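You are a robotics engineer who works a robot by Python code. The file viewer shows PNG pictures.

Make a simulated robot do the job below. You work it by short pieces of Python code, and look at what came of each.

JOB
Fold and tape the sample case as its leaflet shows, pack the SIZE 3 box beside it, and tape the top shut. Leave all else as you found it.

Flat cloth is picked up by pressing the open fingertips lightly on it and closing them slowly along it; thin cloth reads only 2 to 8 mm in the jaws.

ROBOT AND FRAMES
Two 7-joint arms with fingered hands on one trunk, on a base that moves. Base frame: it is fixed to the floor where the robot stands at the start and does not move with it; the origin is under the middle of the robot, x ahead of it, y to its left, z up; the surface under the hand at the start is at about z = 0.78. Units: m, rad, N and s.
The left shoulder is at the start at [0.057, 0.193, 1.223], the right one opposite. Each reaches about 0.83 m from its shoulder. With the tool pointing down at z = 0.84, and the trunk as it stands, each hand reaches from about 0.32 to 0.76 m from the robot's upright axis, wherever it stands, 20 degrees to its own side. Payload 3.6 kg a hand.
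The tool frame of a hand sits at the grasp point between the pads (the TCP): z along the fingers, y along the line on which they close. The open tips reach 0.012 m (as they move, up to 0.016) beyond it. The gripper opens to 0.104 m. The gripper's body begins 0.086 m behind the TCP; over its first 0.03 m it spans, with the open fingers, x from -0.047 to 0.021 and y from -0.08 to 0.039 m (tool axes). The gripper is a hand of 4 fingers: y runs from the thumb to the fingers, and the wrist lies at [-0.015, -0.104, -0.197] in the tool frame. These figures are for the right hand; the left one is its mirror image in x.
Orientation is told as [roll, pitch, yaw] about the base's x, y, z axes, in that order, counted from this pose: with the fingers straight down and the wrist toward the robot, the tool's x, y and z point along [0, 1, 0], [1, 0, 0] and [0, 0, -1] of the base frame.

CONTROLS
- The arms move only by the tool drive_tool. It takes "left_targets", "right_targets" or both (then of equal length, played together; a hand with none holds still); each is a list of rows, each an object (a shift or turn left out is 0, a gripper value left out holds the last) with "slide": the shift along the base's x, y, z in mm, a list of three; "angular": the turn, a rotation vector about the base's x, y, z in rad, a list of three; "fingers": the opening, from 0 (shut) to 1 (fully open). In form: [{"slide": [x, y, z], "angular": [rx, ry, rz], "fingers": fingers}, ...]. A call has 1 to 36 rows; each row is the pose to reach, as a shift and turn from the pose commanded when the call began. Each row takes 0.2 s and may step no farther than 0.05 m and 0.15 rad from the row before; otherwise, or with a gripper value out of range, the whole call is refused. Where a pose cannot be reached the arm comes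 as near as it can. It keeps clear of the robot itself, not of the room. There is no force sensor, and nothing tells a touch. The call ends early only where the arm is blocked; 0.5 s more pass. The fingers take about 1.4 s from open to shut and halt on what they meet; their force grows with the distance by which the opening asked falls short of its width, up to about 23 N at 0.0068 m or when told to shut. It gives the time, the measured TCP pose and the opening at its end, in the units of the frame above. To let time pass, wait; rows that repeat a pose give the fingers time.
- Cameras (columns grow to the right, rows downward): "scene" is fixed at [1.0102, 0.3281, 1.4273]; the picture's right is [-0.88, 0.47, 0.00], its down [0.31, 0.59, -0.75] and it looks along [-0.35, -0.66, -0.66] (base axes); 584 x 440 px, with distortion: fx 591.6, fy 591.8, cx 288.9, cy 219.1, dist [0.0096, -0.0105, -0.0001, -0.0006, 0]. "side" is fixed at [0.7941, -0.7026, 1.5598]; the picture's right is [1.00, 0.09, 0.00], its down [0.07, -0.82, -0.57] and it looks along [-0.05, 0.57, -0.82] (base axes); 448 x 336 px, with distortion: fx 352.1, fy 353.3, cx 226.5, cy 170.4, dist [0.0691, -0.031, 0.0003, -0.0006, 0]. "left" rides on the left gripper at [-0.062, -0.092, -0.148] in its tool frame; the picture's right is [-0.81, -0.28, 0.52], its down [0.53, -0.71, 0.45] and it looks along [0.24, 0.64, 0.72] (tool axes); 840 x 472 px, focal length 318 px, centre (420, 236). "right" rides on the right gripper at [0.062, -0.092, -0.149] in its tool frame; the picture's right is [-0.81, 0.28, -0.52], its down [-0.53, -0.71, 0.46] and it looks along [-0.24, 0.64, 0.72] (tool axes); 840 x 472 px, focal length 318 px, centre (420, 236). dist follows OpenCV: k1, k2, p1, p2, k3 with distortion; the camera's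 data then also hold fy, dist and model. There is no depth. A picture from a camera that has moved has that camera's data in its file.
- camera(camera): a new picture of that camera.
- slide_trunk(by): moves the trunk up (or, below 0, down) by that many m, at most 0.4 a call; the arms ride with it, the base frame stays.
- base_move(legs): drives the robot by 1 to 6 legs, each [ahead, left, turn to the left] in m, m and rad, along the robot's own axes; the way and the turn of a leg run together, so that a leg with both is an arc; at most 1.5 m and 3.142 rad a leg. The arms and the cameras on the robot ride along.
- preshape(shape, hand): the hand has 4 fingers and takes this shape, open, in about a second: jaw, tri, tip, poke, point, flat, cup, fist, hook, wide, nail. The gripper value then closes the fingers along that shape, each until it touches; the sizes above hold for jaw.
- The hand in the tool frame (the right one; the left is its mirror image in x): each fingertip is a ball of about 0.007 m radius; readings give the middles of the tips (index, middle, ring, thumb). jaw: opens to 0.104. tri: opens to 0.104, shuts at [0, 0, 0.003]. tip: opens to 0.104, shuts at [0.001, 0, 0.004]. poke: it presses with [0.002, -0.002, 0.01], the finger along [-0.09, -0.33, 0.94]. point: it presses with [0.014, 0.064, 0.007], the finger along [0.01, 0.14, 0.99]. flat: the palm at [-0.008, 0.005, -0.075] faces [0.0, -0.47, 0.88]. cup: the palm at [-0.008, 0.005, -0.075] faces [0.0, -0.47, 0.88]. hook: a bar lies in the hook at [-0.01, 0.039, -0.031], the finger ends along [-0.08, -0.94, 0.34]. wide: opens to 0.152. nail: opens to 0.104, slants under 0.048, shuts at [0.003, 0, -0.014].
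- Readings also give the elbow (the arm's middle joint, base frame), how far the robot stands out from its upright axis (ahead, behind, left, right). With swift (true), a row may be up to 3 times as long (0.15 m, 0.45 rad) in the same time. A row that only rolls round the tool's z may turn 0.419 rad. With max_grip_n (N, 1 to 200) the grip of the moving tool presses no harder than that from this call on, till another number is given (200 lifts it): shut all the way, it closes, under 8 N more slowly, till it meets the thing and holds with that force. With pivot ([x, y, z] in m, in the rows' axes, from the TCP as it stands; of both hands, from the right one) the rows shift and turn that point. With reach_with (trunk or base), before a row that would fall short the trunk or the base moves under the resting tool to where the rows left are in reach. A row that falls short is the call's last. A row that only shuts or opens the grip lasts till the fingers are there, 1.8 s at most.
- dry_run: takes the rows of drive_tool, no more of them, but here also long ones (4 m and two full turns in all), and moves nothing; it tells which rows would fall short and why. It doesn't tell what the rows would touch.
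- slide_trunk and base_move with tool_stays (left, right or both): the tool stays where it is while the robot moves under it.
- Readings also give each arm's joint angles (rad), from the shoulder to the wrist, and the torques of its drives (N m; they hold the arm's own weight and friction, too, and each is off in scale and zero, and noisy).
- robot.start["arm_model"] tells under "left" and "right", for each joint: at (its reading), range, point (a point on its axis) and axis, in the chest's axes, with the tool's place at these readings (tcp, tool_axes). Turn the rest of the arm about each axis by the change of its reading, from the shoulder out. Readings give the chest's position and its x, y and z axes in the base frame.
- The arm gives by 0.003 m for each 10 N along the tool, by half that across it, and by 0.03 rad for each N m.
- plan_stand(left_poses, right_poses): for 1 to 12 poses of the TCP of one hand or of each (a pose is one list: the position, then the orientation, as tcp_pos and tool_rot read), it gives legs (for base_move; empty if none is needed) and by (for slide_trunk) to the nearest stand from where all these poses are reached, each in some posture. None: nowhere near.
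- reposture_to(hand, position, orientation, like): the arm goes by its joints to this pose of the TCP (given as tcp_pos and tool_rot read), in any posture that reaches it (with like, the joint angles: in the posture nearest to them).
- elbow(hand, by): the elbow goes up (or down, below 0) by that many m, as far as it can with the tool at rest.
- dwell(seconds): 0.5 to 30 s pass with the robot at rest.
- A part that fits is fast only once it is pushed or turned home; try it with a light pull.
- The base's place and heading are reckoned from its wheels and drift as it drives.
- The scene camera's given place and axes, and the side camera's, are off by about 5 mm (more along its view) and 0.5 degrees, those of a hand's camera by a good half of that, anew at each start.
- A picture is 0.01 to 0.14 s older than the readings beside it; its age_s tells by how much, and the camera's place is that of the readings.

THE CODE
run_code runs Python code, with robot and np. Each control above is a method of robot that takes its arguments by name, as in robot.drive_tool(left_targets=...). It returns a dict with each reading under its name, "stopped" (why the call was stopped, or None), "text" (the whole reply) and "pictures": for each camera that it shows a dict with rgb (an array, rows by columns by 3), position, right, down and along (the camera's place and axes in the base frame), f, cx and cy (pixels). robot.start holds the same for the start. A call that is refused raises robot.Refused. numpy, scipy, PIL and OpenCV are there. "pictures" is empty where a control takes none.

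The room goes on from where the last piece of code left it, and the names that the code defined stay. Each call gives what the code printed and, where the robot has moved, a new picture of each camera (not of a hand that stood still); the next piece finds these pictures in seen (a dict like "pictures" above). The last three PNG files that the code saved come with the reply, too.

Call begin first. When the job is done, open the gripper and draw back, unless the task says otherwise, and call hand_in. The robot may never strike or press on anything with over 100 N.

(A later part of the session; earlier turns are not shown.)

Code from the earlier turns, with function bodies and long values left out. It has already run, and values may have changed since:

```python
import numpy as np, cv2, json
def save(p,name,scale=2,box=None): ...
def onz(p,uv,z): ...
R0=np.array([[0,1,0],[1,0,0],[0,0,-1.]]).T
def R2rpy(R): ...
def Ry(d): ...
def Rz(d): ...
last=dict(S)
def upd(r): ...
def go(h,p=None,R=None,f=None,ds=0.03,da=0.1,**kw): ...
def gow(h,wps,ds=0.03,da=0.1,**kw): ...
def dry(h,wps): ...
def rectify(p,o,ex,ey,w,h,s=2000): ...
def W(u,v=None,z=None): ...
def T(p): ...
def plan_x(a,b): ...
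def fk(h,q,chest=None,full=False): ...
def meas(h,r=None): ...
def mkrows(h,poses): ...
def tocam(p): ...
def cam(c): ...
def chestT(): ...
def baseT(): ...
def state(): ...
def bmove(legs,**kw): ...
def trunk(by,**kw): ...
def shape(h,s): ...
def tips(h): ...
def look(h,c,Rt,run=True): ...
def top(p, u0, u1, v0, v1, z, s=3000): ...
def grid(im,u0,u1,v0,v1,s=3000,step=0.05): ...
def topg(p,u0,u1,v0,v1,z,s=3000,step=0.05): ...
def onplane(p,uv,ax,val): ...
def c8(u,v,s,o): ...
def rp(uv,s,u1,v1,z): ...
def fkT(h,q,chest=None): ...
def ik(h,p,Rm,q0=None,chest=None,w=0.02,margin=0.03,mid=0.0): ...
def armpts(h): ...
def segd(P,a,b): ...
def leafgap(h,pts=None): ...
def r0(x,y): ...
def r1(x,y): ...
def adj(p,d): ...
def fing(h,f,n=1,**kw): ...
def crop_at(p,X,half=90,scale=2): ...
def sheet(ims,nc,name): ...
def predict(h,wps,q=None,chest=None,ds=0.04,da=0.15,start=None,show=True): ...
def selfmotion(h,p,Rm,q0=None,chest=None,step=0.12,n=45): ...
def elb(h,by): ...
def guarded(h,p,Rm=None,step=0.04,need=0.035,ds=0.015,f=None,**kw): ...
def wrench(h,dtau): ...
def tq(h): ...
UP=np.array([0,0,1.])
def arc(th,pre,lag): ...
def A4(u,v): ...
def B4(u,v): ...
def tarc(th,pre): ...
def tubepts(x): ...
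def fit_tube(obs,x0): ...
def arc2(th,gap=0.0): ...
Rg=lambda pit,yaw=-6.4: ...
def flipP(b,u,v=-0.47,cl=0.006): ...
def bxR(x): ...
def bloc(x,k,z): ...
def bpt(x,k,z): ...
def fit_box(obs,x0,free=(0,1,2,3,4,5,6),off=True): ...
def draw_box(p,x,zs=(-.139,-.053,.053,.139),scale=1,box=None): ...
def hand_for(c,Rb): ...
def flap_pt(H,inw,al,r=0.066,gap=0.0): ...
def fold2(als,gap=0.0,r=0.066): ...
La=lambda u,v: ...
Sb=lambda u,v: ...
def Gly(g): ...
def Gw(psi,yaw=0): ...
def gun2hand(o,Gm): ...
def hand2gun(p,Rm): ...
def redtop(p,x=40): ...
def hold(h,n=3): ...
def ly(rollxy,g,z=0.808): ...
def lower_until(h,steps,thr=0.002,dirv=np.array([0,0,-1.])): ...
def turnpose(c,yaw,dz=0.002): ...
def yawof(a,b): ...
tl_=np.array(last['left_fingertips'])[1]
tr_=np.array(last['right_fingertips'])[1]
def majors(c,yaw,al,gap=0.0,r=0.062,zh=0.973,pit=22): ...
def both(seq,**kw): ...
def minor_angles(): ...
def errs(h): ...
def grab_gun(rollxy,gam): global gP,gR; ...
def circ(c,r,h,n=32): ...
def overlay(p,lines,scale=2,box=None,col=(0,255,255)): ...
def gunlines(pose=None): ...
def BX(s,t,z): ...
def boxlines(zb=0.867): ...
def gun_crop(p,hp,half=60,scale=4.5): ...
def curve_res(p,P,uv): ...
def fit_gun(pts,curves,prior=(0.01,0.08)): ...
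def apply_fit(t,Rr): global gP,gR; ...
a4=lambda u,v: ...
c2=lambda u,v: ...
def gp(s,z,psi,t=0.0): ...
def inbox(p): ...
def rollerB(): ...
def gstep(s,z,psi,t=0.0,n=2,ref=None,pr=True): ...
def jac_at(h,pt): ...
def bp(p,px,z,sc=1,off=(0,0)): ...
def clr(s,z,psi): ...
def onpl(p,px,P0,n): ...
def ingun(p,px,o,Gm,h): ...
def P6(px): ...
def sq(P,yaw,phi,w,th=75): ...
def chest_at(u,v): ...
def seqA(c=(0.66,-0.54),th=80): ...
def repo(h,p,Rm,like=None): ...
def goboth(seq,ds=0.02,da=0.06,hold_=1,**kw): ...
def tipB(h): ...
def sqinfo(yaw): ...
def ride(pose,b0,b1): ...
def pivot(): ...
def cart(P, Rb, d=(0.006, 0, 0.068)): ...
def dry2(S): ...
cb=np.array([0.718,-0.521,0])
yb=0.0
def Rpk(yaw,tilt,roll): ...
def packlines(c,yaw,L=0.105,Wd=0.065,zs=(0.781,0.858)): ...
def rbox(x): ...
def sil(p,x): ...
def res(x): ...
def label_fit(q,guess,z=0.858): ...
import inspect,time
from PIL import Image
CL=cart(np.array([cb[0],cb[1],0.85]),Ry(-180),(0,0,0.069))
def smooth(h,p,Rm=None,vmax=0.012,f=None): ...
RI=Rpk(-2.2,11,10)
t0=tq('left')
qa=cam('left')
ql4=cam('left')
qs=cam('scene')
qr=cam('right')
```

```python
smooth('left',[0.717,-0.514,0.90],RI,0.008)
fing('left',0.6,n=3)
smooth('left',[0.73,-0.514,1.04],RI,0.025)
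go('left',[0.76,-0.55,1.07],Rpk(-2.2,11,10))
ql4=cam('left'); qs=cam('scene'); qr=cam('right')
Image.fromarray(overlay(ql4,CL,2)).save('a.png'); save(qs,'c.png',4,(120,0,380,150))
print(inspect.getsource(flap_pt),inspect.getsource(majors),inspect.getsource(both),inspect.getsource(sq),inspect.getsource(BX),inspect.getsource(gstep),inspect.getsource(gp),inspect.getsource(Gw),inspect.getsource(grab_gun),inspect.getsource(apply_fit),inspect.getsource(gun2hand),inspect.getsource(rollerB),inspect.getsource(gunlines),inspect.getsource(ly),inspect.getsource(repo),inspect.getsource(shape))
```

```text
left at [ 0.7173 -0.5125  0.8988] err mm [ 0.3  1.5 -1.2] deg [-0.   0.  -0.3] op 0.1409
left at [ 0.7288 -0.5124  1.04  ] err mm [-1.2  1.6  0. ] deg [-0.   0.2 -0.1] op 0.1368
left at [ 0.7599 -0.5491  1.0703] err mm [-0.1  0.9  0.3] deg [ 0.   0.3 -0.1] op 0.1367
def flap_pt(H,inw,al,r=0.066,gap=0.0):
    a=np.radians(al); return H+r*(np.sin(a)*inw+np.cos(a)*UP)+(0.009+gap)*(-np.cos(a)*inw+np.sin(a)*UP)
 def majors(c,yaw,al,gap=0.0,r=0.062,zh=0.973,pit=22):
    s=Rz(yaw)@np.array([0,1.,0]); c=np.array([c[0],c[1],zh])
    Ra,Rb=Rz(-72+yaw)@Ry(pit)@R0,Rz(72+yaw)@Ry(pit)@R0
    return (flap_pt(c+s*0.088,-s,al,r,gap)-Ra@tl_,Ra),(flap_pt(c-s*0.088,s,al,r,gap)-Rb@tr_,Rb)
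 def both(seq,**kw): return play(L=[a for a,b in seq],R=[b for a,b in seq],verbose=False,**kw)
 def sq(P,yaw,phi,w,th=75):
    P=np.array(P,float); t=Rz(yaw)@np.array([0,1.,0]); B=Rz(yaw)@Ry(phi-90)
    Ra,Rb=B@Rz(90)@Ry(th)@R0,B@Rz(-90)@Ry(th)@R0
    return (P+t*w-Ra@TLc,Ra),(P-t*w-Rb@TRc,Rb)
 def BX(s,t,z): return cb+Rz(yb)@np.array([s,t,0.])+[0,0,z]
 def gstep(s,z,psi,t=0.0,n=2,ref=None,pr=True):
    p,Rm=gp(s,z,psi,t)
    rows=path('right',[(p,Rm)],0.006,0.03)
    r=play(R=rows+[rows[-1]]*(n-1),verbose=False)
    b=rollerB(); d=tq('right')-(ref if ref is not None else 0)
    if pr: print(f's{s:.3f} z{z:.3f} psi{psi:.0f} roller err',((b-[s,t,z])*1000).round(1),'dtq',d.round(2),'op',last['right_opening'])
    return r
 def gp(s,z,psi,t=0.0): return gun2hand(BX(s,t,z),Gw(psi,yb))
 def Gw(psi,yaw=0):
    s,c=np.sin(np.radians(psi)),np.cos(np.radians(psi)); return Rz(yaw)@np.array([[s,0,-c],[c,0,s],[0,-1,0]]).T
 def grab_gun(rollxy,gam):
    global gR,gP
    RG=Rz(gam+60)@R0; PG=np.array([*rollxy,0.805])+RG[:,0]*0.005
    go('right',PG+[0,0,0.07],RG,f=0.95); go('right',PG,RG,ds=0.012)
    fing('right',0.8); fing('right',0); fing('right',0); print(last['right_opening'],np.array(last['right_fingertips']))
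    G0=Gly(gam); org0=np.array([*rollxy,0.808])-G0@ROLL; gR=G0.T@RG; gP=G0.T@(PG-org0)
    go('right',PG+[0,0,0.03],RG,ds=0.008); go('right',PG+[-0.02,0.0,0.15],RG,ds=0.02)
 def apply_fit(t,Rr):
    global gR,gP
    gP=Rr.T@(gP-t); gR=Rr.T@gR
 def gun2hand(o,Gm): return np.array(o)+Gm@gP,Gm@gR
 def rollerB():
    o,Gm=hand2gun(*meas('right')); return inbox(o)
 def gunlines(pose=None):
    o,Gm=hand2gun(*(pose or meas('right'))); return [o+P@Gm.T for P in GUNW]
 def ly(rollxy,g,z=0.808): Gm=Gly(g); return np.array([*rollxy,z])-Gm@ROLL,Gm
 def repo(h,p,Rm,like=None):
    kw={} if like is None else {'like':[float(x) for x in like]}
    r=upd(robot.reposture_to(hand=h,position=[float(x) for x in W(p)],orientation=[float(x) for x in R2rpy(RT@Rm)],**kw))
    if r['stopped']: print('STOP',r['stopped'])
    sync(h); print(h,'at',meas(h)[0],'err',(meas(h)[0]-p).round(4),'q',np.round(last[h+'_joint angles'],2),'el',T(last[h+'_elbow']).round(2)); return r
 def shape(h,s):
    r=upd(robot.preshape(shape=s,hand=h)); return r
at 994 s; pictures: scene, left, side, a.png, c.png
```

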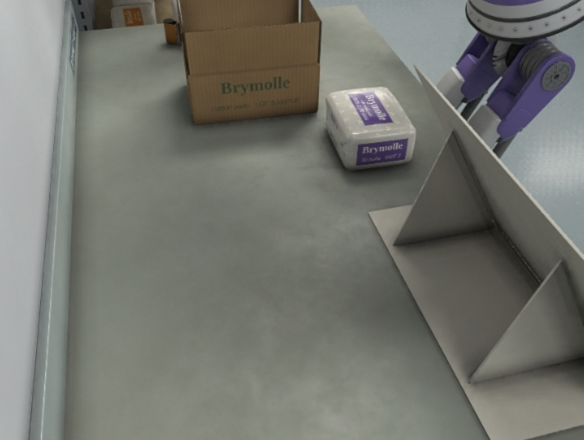

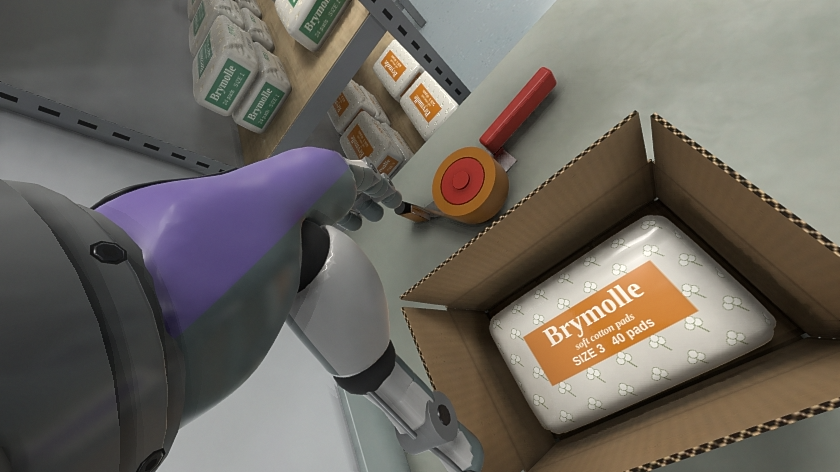

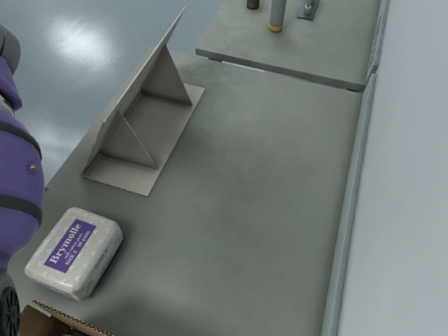

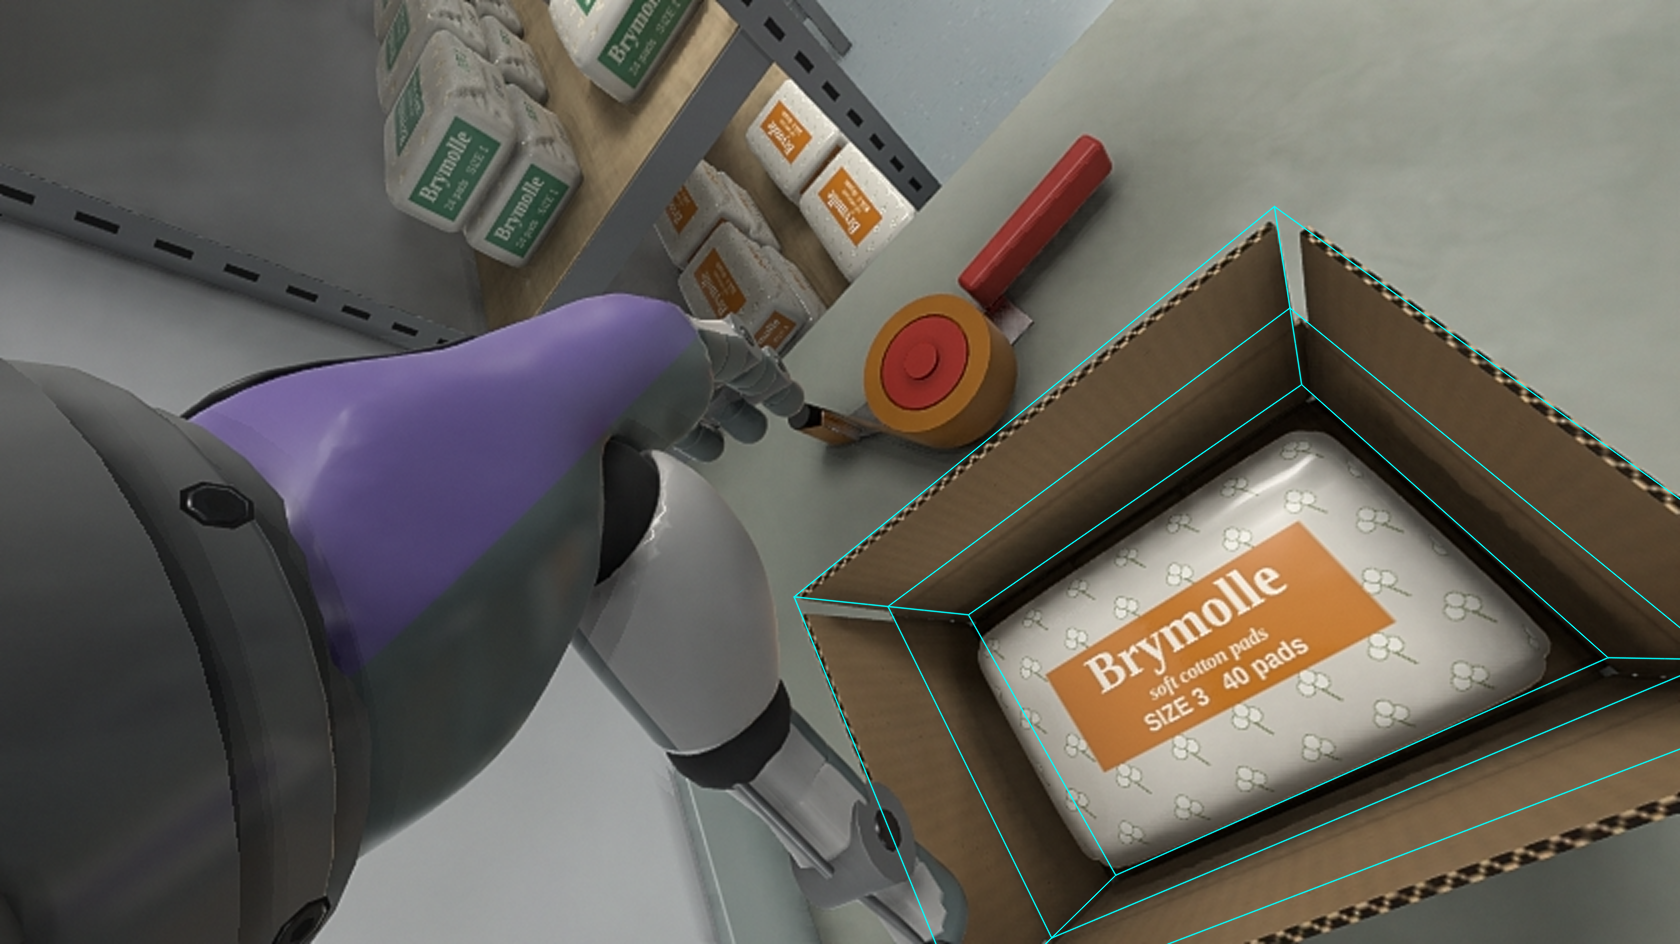

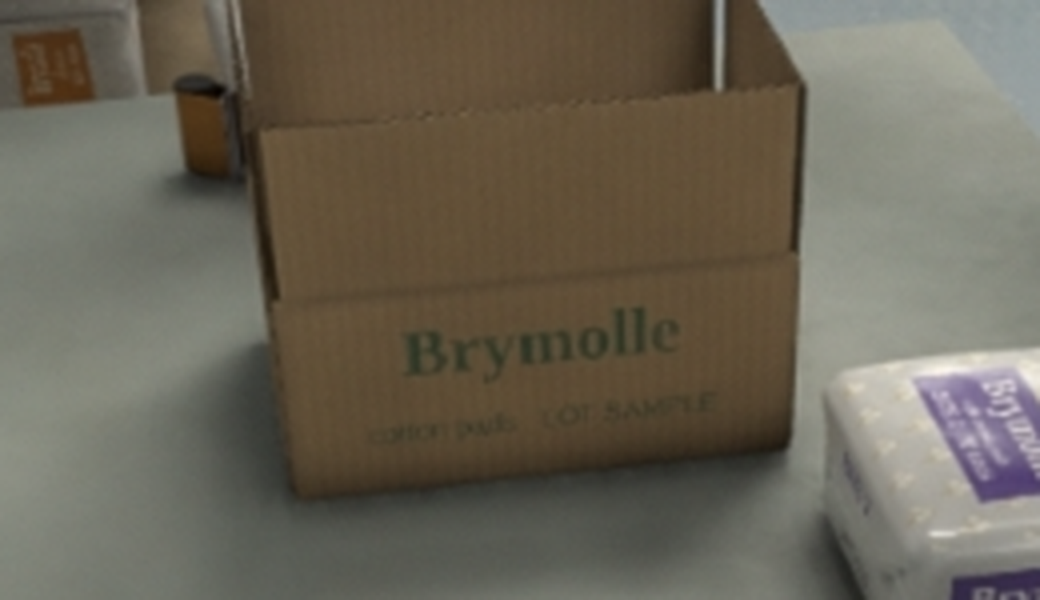

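```python
fing('left',1.0,n=2); print(last['left_opening']); fing('left',0.6,n=3); print(last['left_opening'],np.array(last['left_fingertips']))
import types
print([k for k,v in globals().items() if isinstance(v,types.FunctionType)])
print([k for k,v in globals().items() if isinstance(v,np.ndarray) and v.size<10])
print(tl_,tr_,cb,yb)
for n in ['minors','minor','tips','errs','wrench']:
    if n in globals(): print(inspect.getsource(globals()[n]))
for px in[(806,597),(1270,226),(1304,230),(806,618),(1260,940),(1676,800),(1676,500)]: print(px,onz(ql4,(np.array(px)+.5)/2-.5,0.975).round(4))
for px in[(1298,320),(890,612)]: print(px,[onz(ql4,(np.array(px)+.5)/2-.5,z).round(4) for z in(0.885,0.889)])
label_fit(ql4,[0.718,-0.52],0.866)
```

```text
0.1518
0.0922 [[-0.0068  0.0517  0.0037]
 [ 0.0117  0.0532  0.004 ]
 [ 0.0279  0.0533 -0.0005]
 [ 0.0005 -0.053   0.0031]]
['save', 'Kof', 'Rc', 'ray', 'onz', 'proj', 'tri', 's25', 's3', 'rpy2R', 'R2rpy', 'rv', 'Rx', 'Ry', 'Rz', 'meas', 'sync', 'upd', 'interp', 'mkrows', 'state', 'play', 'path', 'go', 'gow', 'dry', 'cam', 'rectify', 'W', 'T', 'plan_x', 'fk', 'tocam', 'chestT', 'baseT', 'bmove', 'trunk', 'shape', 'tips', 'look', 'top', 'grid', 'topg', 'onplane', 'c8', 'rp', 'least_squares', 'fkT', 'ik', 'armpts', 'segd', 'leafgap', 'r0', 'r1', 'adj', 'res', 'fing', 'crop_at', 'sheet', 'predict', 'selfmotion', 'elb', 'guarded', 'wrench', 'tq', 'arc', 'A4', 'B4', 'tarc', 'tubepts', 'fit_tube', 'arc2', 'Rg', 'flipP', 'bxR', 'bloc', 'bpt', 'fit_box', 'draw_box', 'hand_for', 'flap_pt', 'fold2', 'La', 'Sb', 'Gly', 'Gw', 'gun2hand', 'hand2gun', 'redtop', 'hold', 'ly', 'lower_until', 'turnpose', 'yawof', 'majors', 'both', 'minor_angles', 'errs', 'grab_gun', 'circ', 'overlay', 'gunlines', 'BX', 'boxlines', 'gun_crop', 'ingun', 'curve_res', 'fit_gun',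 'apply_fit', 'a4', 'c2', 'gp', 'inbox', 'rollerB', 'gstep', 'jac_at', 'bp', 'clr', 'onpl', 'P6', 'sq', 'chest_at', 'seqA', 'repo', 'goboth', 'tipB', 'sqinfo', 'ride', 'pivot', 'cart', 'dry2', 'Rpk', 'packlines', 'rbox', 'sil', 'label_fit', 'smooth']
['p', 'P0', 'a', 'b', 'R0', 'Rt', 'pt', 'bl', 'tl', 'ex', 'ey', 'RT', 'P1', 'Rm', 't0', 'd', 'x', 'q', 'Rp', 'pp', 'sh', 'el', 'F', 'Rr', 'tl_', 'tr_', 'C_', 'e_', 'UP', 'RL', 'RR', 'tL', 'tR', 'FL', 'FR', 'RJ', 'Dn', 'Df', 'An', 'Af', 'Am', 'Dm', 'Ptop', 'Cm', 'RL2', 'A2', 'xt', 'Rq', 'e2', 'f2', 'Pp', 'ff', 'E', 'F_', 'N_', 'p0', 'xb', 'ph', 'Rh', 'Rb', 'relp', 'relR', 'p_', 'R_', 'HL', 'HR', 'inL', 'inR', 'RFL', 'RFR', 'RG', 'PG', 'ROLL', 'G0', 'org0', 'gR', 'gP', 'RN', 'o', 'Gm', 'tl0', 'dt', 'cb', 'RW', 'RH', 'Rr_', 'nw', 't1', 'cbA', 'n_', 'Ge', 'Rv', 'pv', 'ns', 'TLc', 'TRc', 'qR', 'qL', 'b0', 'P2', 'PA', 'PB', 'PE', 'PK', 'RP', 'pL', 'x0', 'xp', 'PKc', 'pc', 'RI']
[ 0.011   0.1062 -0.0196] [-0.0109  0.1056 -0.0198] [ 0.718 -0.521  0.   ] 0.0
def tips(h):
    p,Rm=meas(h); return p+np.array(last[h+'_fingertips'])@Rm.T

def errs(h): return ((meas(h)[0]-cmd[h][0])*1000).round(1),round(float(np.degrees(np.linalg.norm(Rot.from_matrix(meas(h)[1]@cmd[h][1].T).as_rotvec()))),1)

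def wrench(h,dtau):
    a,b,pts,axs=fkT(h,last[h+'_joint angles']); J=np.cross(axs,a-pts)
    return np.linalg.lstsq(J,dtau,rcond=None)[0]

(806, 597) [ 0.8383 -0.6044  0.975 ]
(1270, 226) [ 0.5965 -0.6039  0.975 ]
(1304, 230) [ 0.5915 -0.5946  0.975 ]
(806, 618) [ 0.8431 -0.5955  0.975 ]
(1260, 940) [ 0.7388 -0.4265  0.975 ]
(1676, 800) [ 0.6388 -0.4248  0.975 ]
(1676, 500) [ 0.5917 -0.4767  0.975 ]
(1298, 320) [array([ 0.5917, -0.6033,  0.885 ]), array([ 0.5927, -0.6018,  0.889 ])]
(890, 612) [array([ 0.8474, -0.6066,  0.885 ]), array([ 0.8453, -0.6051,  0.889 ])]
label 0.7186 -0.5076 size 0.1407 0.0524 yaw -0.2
at 999 s; pictures: scene, left, side
```

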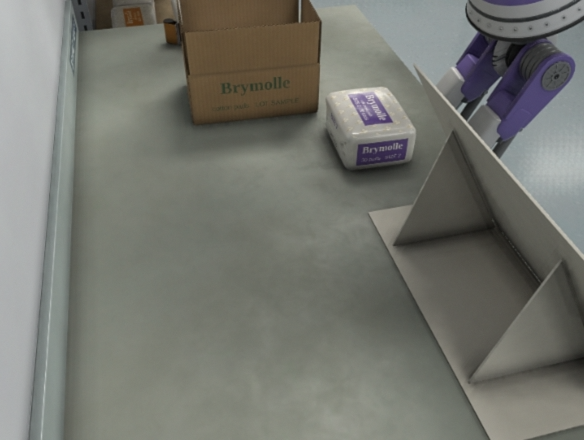

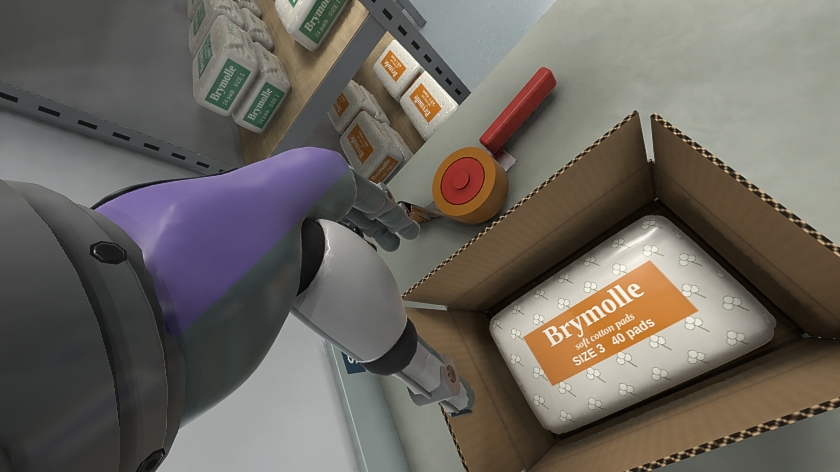

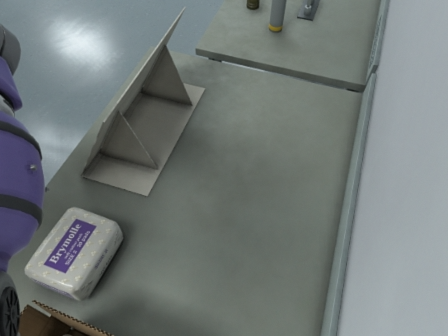

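```python
for n in ['RFL','RFR','RW','RH','RL','RR','RN','RJ','RL2']: print(n,np.degrees(R2rpy(globals()[n])).round(1))
for n in ['HL','HR','inL','inR','tL','tR','FL','FR','TLc','TRc']: print(n,globals()[n])
state()
```

```text
RFL [  0.  32. -76.]
RFR [ 0. 32. 80.]
RW [ -8.   -1.  -12.9]
RH [   0.     0.  -102.7]
RL [   0.   -22.  -102.7]
RR [  0.   68.  -96.6]
RN [ -0. -30. -90.]
RJ [ 0.  0. -4.]
RL2 [  0.  11. -80.]
HL [ 0.74 -0.22  0.97]
HR [ 0.748 -0.474  0.97 ]
inL [ 0.07   -0.9975  0.    ]
inR [-0.07    0.9975 -0.    ]
tL [16.92 -0.34  4.28  0.09  0.44 -0.23  0.02]
tR [13.76 -0.04  5.3   2.18  0.73 -0.11 -0.11]
FL [ 0.7124 -2.2208 -0.0815]
FR [ 4.7649 14.7472 -1.1169]
TLc [ 0.011  0.101 -0.022]
TRc [-0.011  0.101 -0.022]
left [ 0.7598 -0.5491  1.07  ] [ 10.9   9.9 -90.4] op 0.0922 wide q [ 2.3   0.38 -1.94  1.45  2.09 -0.91 -0.76] el [ 0.55 -0.26  1.32]
right [ 0.6829 -0.7573  1.2497] [ 12.   64.7 -79.4] op 0.0 flat q [ 2.35  1.12 -1.47  1.62  2.15 -1.66  2.21] el [ 0.41 -1.    1.3 ]
t 999.1 base [ 0.2153 -0.5451 -0.0024] chest [ 0.2502 -0.5434  1.2384] bow 22.0 trunk [-0.461, 0.075]
at 999 s; pictures: none, as the robot has not moved
```

```python
cb=np.array([0.7177,-0.517,0.]); yb=-0.3; ZT=0.889; ZH=0.884
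RmL=Rpk(yb,8,10); RmR=Rz(40)@Ry(35)@R0
ptL=np.array([-0.006,0,0.004]); ptR=np.array([-0.022,0.104,-0.020])
def minors(al,gap=0.0,r=0.066,alR=None):
    s=Rz(yb)@np.array([1.,0,0]); alR=al if alR is None else alR
    return (flap_pt(BX(0.126,-0.003,ZH),-s,al,r,gap)-RmL@ptL,RmL),(flap_pt(BX(-0.126,0.0,ZH),s,alR,r,gap)-RmR@ptR,RmR)
S=[minors(0,0.02)]+[minors(a) for a in(0,30,60,99)]
predict('left',[(S[0][0][0]+[0,0,0.07],RmL)]+[s[0] for s in S])
for q0 in([2.24,1.05,-2.17,1.43,-0.71,0.96,1.96],[2.0,1.0,-1.8,2.1,-1.2,1.0,1.2],[2.0,0.8,-1.8,2.1,1.9,-1.0,-1.2]):
    a=(S[0][1][0]+[0,0,0.07],RmR); q,ep,er,el=ik('right',*a,q0); print(q.round(2),round(ep,4),round(er,3),el.round(2))
    predict('right',[s[1] for s in S]+[majors(cb,yb,a_,zh=0.887)[1] for a_ in(0,90)],q=q,start=a)
```

```text
left [ 0.8781 -0.5215  1.0247] err 0.000 q [ 1.99 -0.08 -1.82  0.19  2.25 -1.32 -1.4 ] el [ 0.58 -0.4   1.23] wr [ 0.86 -0.45  1.24] leaf [0.231 0.237 0.413 0.387]
left [ 0.8781 -0.5215  0.9547] err 0.003 q [ 1.87 -0.06 -1.82  0.23  2.24 -1.19 -1.44] el [ 0.58 -0.4   1.2 ] wr [ 0.86 -0.45  1.17] leaf [0.25  0.259 0.42  0.387]
left [ 0.8581 -0.5214  0.9547] err 0.000 q [ 1.93  0.13 -1.87  0.65  2.2  -1.06 -1.24] el [ 0.58 -0.34  1.22] wr [ 0.84 -0.45  1.17] leaf [0.215 0.22  0.407 0.376]
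left [ 0.8239 -0.5213  0.9504] err 0.000 q [ 1.99  0.27 -1.93  1.    2.14 -0.92 -1.07] el [ 0.58 -0.29  1.23] wr [ 0.81 -0.45  1.16] leaf [0.192 0.197 0.385 0.358]
left [ 0.7964 -0.5211  0.9295] err 0.000 q [ 2.    0.33 -1.98  1.18  2.08 -0.81 -0.97] el [ 0.57 -0.27  1.23] wr [ 0.78 -0.45  1.14] leaf [0.18  0.185 0.364 0.343]
left [ 0.7825 -0.521   0.8873] err 0.000 q [ 1.94  0.34 -2.02  1.22  2.04 -0.73 -0.96] el [ 0.57 -0.27  1.21] wr [ 0.77 -0.45  1.1 ] leaf [0.164 0.169 0.349 0.335]
[ 2.94 -0.07 -2.54  2.1  -0.12  0.6   2.97] 0.0369 0.268 [ 0.46 -0.7   1.48]
right [ 0.4745 -0.5615  0.9933] err 0.056 q [ 2.94 -0.3  -2.54  2.26  0.06  0.22  2.97] el [ 0.45 -0.63  1.46] wr [ 0.51 -0.56  1.21] leaf [0.595 0.409 0.394 0.392]
right [ 0.4945 -0.5616  0.9933] err 0.042 q [ 2.94 -0.29 -2.54  2.19  0.02  0.3   2.97] el [ 0.45 -0.63  1.46] wr [ 0.53 -0.56  1.21] leaf [0.599 0.408 0.392 0.387]
right [ 0.5287 -0.5618  0.9889] err 0.051 q [ 2.94 -0.26 -2.54  2.1  -0.06  0.4   2.97] el [ 0.45 -0.64  1.46] wr [ 0.56 -0.56  1.21] leaf [0.605 0.406 0.39  0.38 ]
right [ 0.5562 -0.5619  0.9681] err 0.072 q [ 2.94 -0.3  -2.54  2.07 -0.05  0.37  2.97] el [ 0.45 -0.63  1.46] wr [ 0.59 -0.56  1.19] leaf [0.595 0.4   0.39  0.371]
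right [ 0.5701 -0.562   0.9258] err 0.109 q [ 2.94 -0.37 -2.54  2.22  0.09  0.15  2.97] el [ 0.45 -0.61  1.45] wr [ 0.6  -0.56  1.15] leaf [0.58  0.39  0.39  0.362]
right [ 0.6738 -0.7106  0.9702] err 0.134 q [ 2.5   0.63 -2.48  1.82 -1.06  0.72  2.67] el [ 0.5  -0.9   1.35] wr [ 0.68 -0.74  1.19] leaf [0.58  0.428 0.424 0.403]
right [ 0.6741 -0.6396  0.9172] err 0.000 q [ 2.37  0.39 -2.48  1.76 -1.12  0.56  2.85] el [ 0.55 -0.84  1.33] wr [ 0.68 -0.67  1.14] leaf [0.639 0.508 0.495 0.502]
[ 0.42  0.04 -0.45  2.48 -2.83  1.98  2.97] 0.1428 0.527 [ 0.31 -0.74  0.92]
right [ 0.4745 -0.5615  0.9933] err 0.121 q [ 0.33  0.09 -0.44  2.48 -2.83  1.98  2.97] el [ 0.28 -0.75  0.92] wr [ 0.51 -0.56  1.21] leaf [0.581 0.409 0.394 0.392]
right [ 0.4945 -0.5616  0.9933] err 0.110 q [ 0.39  0.09 -0.44  2.44 -2.83  1.98  2.97] el [ 0.3  -0.75  0.92] wr [ 0.53 -0.56  1.21] leaf [0.586 0.408 0.392 0.387]
right [ 0.5287 -0.5618  0.9889] err 0.101 q [ 0.54  0.06 -0.45  2.28 -2.83  1.98  2.97] el [ 0.34 -0.74  0.93] wr [ 0.56 -0.56  1.21] leaf [0.569 0.406 0.39  0.38 ]
right [ 0.5562 -0.5619  0.9681] err 0.084 q [ 0.65  0.03 -0.46  2.11 -2.83  1.98  2.97] el [ 0.38 -0.73  0.94] wr [ 0.59 -0.56  1.19] leaf [0.557 0.4   0.39  0.371]
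right [ 0.5701 -0.562   0.9258] err 0.073 q [ 0.7   0.02 -0.48  1.96 -2.83  1.98  2.97] el [ 0.39 -0.73  0.94] wr [ 0.6  -0.56  1.15] leaf [0.552 0.39  0.39  0.362]
right [ 0.6738 -0.7106  0.9702] err 0.051 q [ 1.14  0.53 -0.52  1.82 -2.08  1.93  2.66] el [ 0.48 -0.88  1.05] wr [ 0.68 -0.74  1.19] leaf [0.591 0.428 0.424 0.403]
right [ 0.6741 -0.6396  0.9172] err 0.000 q [ 1.1   0.39 -0.65  1.76 -2.24  1.82  2.72] el [ 0.48 -0.84  1.02] wr [ 0.68 -0.67  1.14] leaf [0.63  0.508 0.495 0.502]
[ 2.46  0.4  -1.83  2.29  1.87 -1.23  1.09] 0.0 0.0 [ 0.53 -0.83  1.37]
right [ 0.4745 -0.5615  0.9933] err 0.000 q [ 2.34  0.34 -1.98  2.3   1.64 -1.12  1.18] el [ 0.55 -0.81  1.33] wr [ 0.51 -0.56  1.21] leaf [0.638 0.409 0.394 0.392]
right [ 0.4945 -0.5616  0.9933] err 0.000 q [ 2.33  0.35 -1.98  2.24  1.66 -1.13  1.1 ] el [ 0.55 -0.82  1.33] wr [ 0.53 -0.56  1.21] leaf [0.638 0.408 0.392 0.387]
right [ 0.5287 -0.5618  0.9889] err 0.000 q [ 2.3   0.36 -2.    2.13  1.68 -1.13  0.98] el [ 0.56 -0.82  1.32] wr [ 0.56 -0.56  1.21] leaf [0.638 0.406 0.39  0.38 ]
right [ 0.5562 -0.5619  0.9681] err 0.000 q [ 2.25  0.35 -2.03  2.02  1.65 -1.12  0.9 ] el [ 0.56 -0.82  1.31] wr [ 0.59 -0.56  1.19] leaf [0.637 0.4   0.39  0.371]
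right [ 0.5701 -0.562   0.9258] err 0.000 q [ 2.17  0.32 -2.08  1.94  1.58 -1.06  0.88] el [ 0.57 -0.81  1.28] wr [ 0.6  -0.56  1.15] leaf [0.632 0.39  0.39  0.362]
right [ 0.6738 -0.7106  0.9702] err 0.000 q [ 2.21  0.81 -2.04  1.82  1.77 -1.01 -0.34] el [ 0.5  -0.94  1.28] wr [ 0.68 -0.74  1.19] leaf [0.639 0.428 0.424 0.403]
right [ 0.6741 -0.6396  0.9172] err 0.000 q [ 2.1   0.6  -2.06  1.76  1.66 -0.89 -0.15] el [ 0.54 -0.89  1.26] wr [ 0.68 -0.67  1.14] leaf [0.639 0.508 0.495 0.502]
at 999 s; pictures: none, as the robot has not moved
```

```python
shape('left','jaw'); fing('left',0)
bmove([[0.015,0,0]]); print(baseT())
a,b=minors(0,0.012)
go('left',a[0]+[0,0,0.075],RmL)
q=predict('right',[([0.6,-0.74,1.16],Rz(-30)@Ry(45)@R0),([0.52,-0.66,1.10],Rz(15)@Ry(35)@R0),(b[0]+[0,0,0.08],RmR)])
dry('right',[([0.6,-0.74,1.16],Rz(-30)@Ry(45)@R0),([0.52,-0.66,1.10],Rz(15)@Ry(35)@R0),(b[0]+[0,0,0.08],RmR),b]);
```

```text
[ 0.2313 -0.5406 -0.0054]
left at [ 0.8718 -0.5215  1.0289] err mm [ 1.8 -0.  -0.8] deg [-0.2  0.  -0.3] op 0.0
right [ 0.6  -0.74  1.16] err 0.000 q [ 2.27  1.03 -1.5   1.91  1.99 -1.85  1.48] el [ 0.46 -0.99  1.29] wr [ 0.65 -0.79  1.37] leaf [0.634 0.688 0.582 0.632]
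right [ 0.52 -0.66  1.1 ] err 0.000 q [ 2.19  0.85 -1.47  2.34  1.84 -1.65  1.24] el [ 0.51 -0.95  1.29] wr [ 0.55 -0.67  1.32] leaf [0.634 0.553 0.494 0.502]
right [ 0.4825 -0.5615  1.0733] err 0.000 q [ 2.14  0.42 -1.49  2.3   1.76 -1.56  1.19] el [ 0.58 -0.84  1.29] wr [ 0.51 -0.56  1.29] leaf [0.633 0.443 0.398 0.42 ]
every row is in reach
at 1007 s; pictures: scene, right, left, side
```

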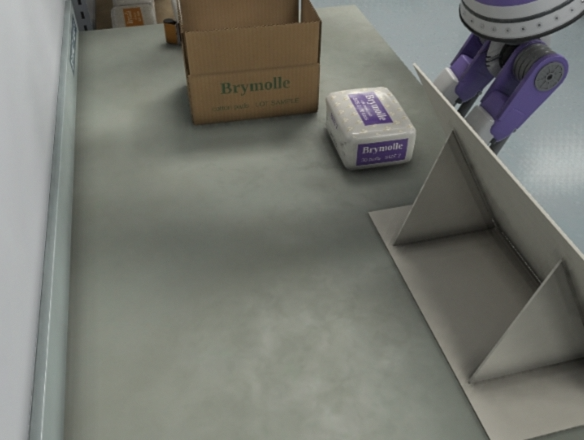

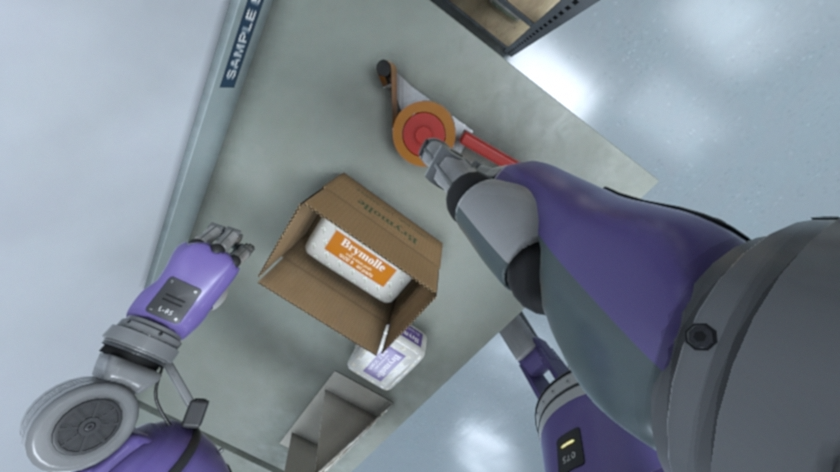

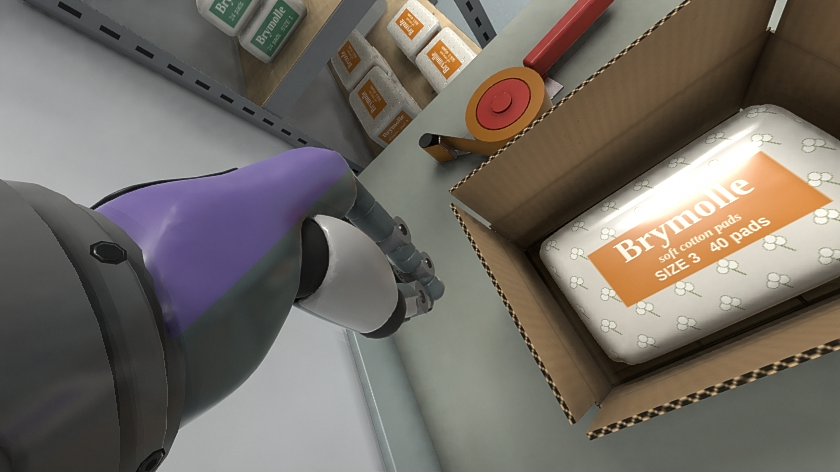

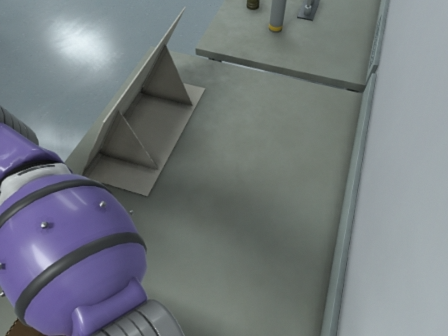

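```python
gow('right',[([0.6,-0.74,1.16],Rz(-30)@Ry(45)@R0),([0.52,-0.66,1.10],Rz(15)@Ry(35)@R0),(b[0]+[0,0,0.08],RmR)],ds=0.025,da=0.1)
state(); print(tips('right'),tips('left'))
CL=cart(np.array([cb[0],cb[1],0.85]),Rz(yb)@Ry(-180),(0,0,0.069))
ql=cam('left'); qr=cam('right')
Image.fromarray(overlay(ql,CL,2)).save('a.png');Image.fromarray(overlay(qr,CL,2)).save('b.png')
```

```text
right at [ 0.4849 -0.5605  1.074 ] err mm [2.4 1.  0.7] deg [-0.3 -0.1  0.3] op 0.0
left [ 0.8717 -0.521   1.029 ] [  8.3   9.7 -88.9] op 0.0 jaw q [ 2.07  0.17 -1.86  0.74  2.22 -1.14 -1.17] el [ 0.6  -0.32  1.26]
right [ 0.4849 -0.5605  1.074 ] [-0.3 35.1 40.1] op 0.0 flat q [ 2.14  0.42 -1.49  2.29  1.77 -1.56  1.18] el [ 0.57 -0.84  1.29]
t 1012.1 base [ 0.2314 -0.5406 -0.0054] chest [ 0.266  -0.5429  1.238 ] bow 22.0 trunk [-0.46, 0.077]
[[ 0.5445 -0.4949  1.0377]
 [ 0.5666 -0.5053  1.0284]
 [ 0.578  -0.5254  1.0377]
 [ 0.5143 -0.4814  1.08  ]] [[ 0.8658 -0.5237  1.024 ]
 [ 0.8836 -0.5217  1.0271]
 [ 0.8997 -0.5258  1.0318]
 [ 0.8721 -0.5206  1.0288]]
at 1012 s; pictures: scene, right, side, a.png, b.png
```

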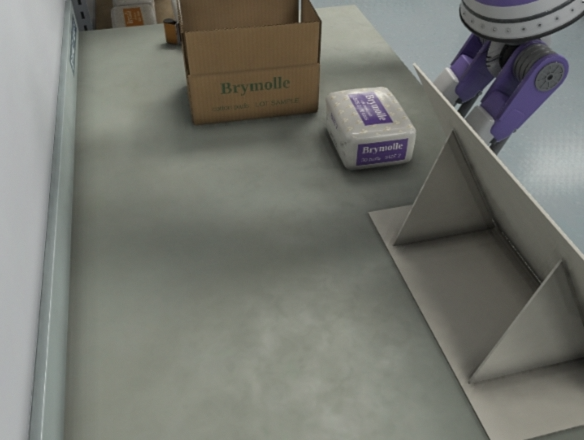

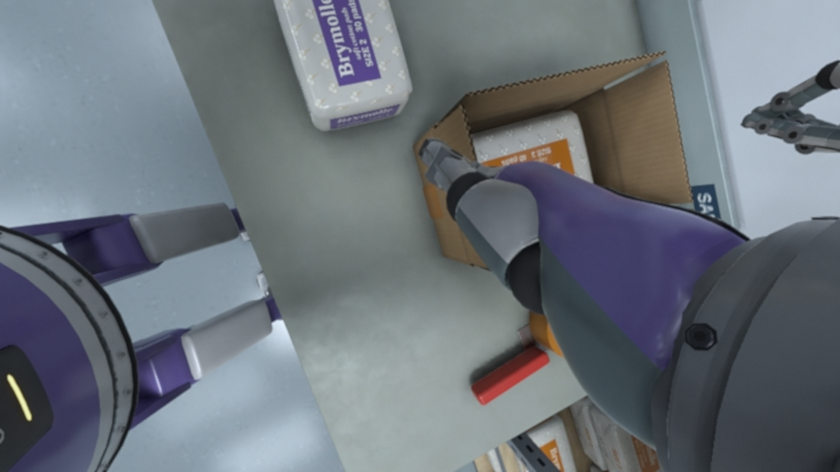

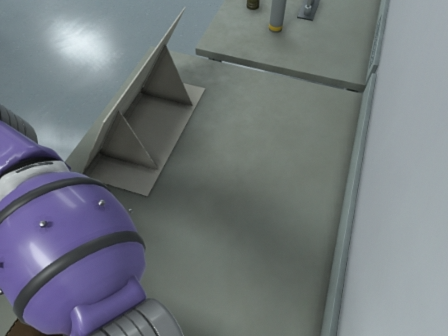

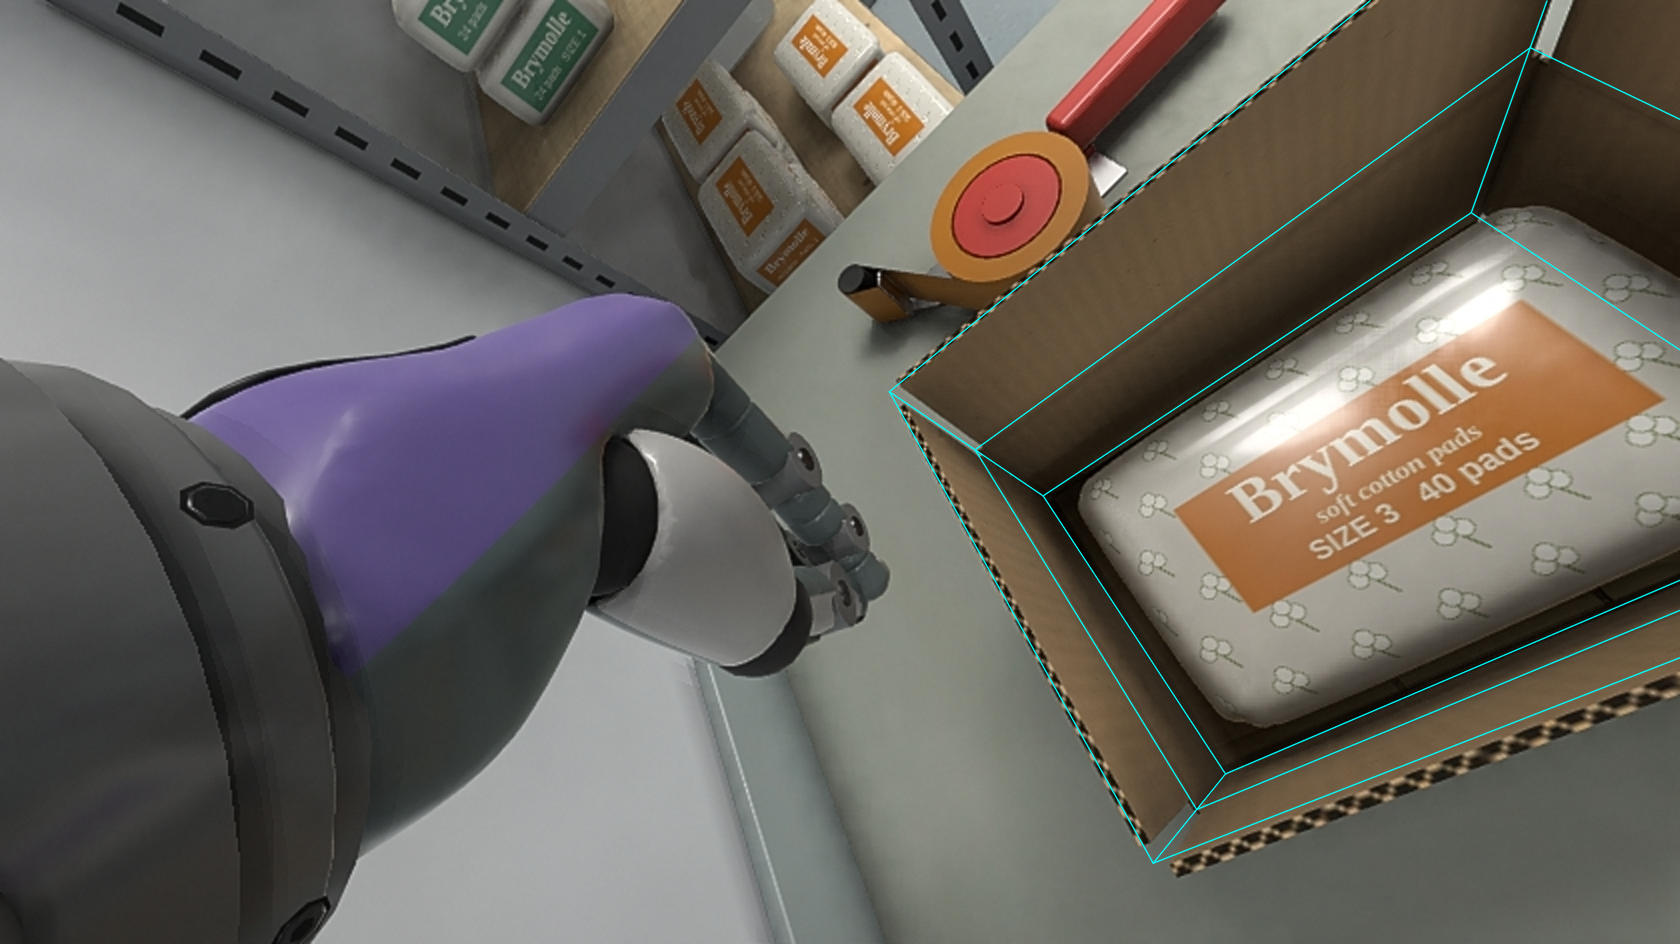

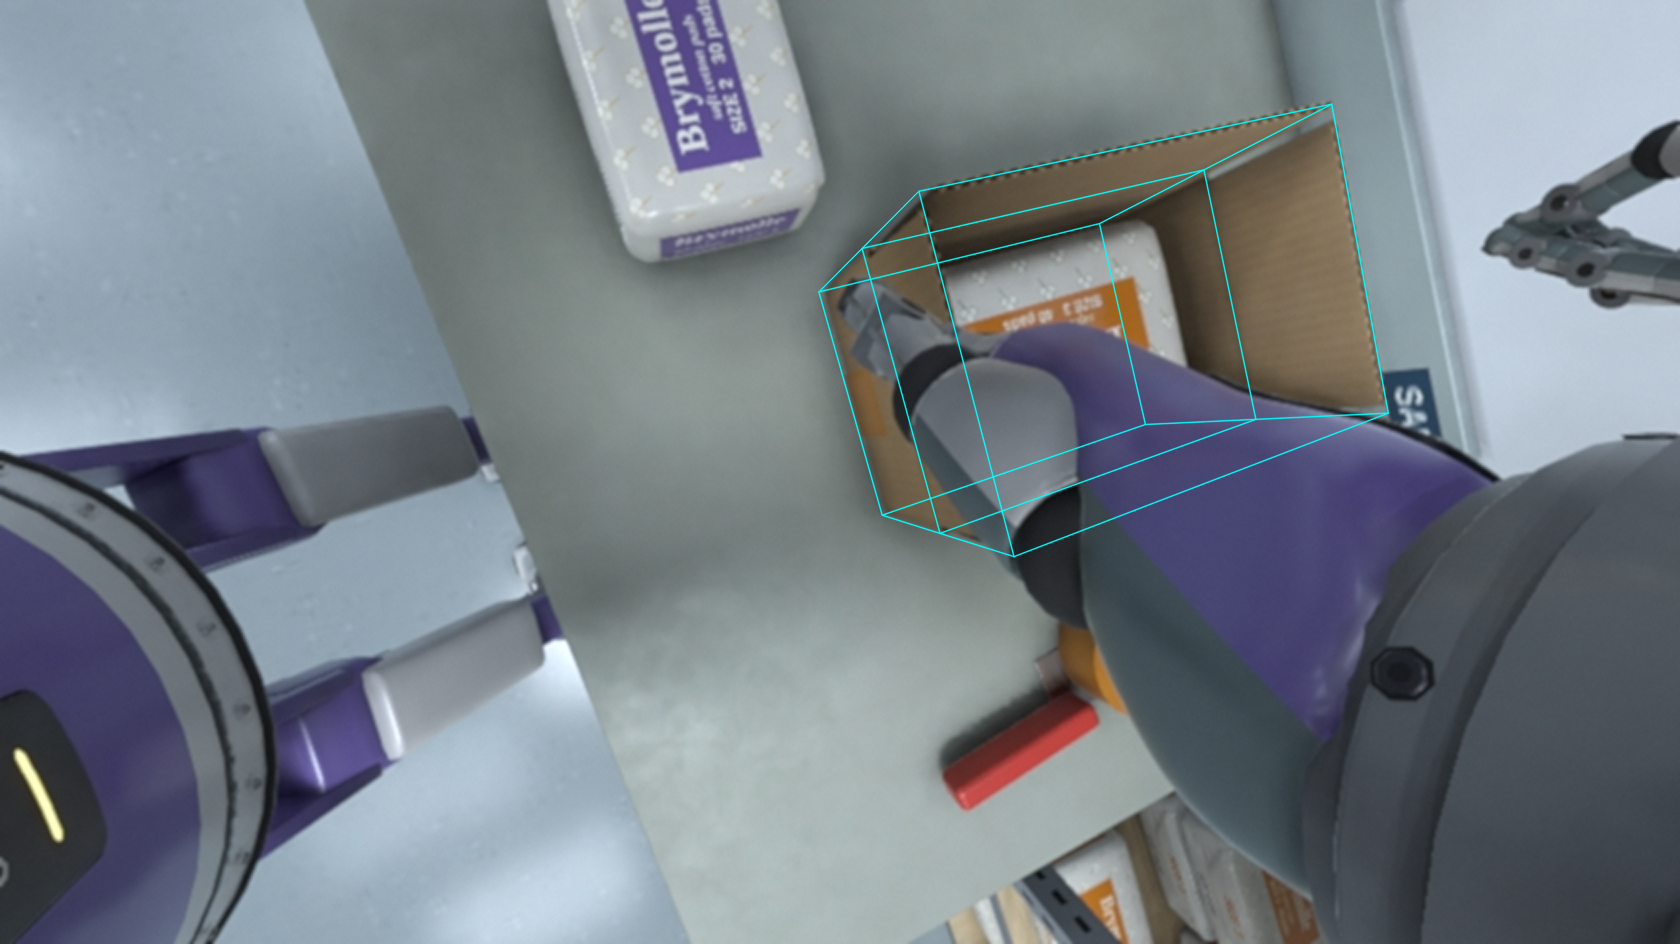

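```python
TPL=np.array(last['left_fingertips']); TPR=np.array(last['right_fingertips'])
def onflap(H,inw,al,Rm,TP,k,r,gap):
    a=np.radians(al); n=-np.cos(a)*inw+np.sin(a)*UP
    p=flap_pt(H,inw,al,r,gap)-Rm@TP[k]; d=((p+TP@Rm.T-H)@n).min()
    return p+n*(0.009+gap-d),Rm
def minors(al,gap=0.0,r=0.064):
    s=Rz(yb)@np.array([1.,0,0])
    return onflap(BX(0.126,-0.003,ZH),-s,al,RmL,TPL,0,r,gap),onflap(BX(-0.126,0.004,ZH),s,al,RmR,TPR,1,r-0.004,gap)
a,b=minors(0,0.012)
goboth([((a[0]+[0,0,0.07],a[1]),(b[0]+[0,0,0.07],b[1])),(a,b)],ds=0.015)
tl0=tq('left'); tr0=tq('right')
def rep(): print('L',errs('left'),wrench('left',tq('left')-tl0).round(1),'R',errs('right'),wrench('right',tq('right')-tr0).round(1))
rep()
goboth([minors(0)]+[minors(x) for x in range(5,21,5)],ds=0.006); rep()
goboth([minors(x) for x in range(25,46,5)],ds=0.008); rep()
ql=cam('left'); qr=cam('right'); qs=cam('scene')
Image.fromarray(overlay(ql,CL,2)).save('a.png'); save(qs,'c.png',4,(120,0,380,150))
```

```text
L (array([0. , 1.5, 1.5]), 0.3) [0. 0. 0.] R (array([ 0.6, -0.1, -0.6]), 0.2) [0. 0. 0.]
L (array([1.5, 0.9, 0.4]), 0.3) [-4.   0.1  0.8] R (array([ 0.3,  0.1, -0.1]), 0.7) [ 6.4  1.4 -0.5]
L (array([2.2, 0.6, 2.8]), 0.4) [-2.5  0.1 -2. ] R (array([0.5, 0.2, 1.1]), 0.4) [ 4.5  0.7 -1.2]
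at 1018 s; pictures: scene, right, left, side, a.png, c.png
```

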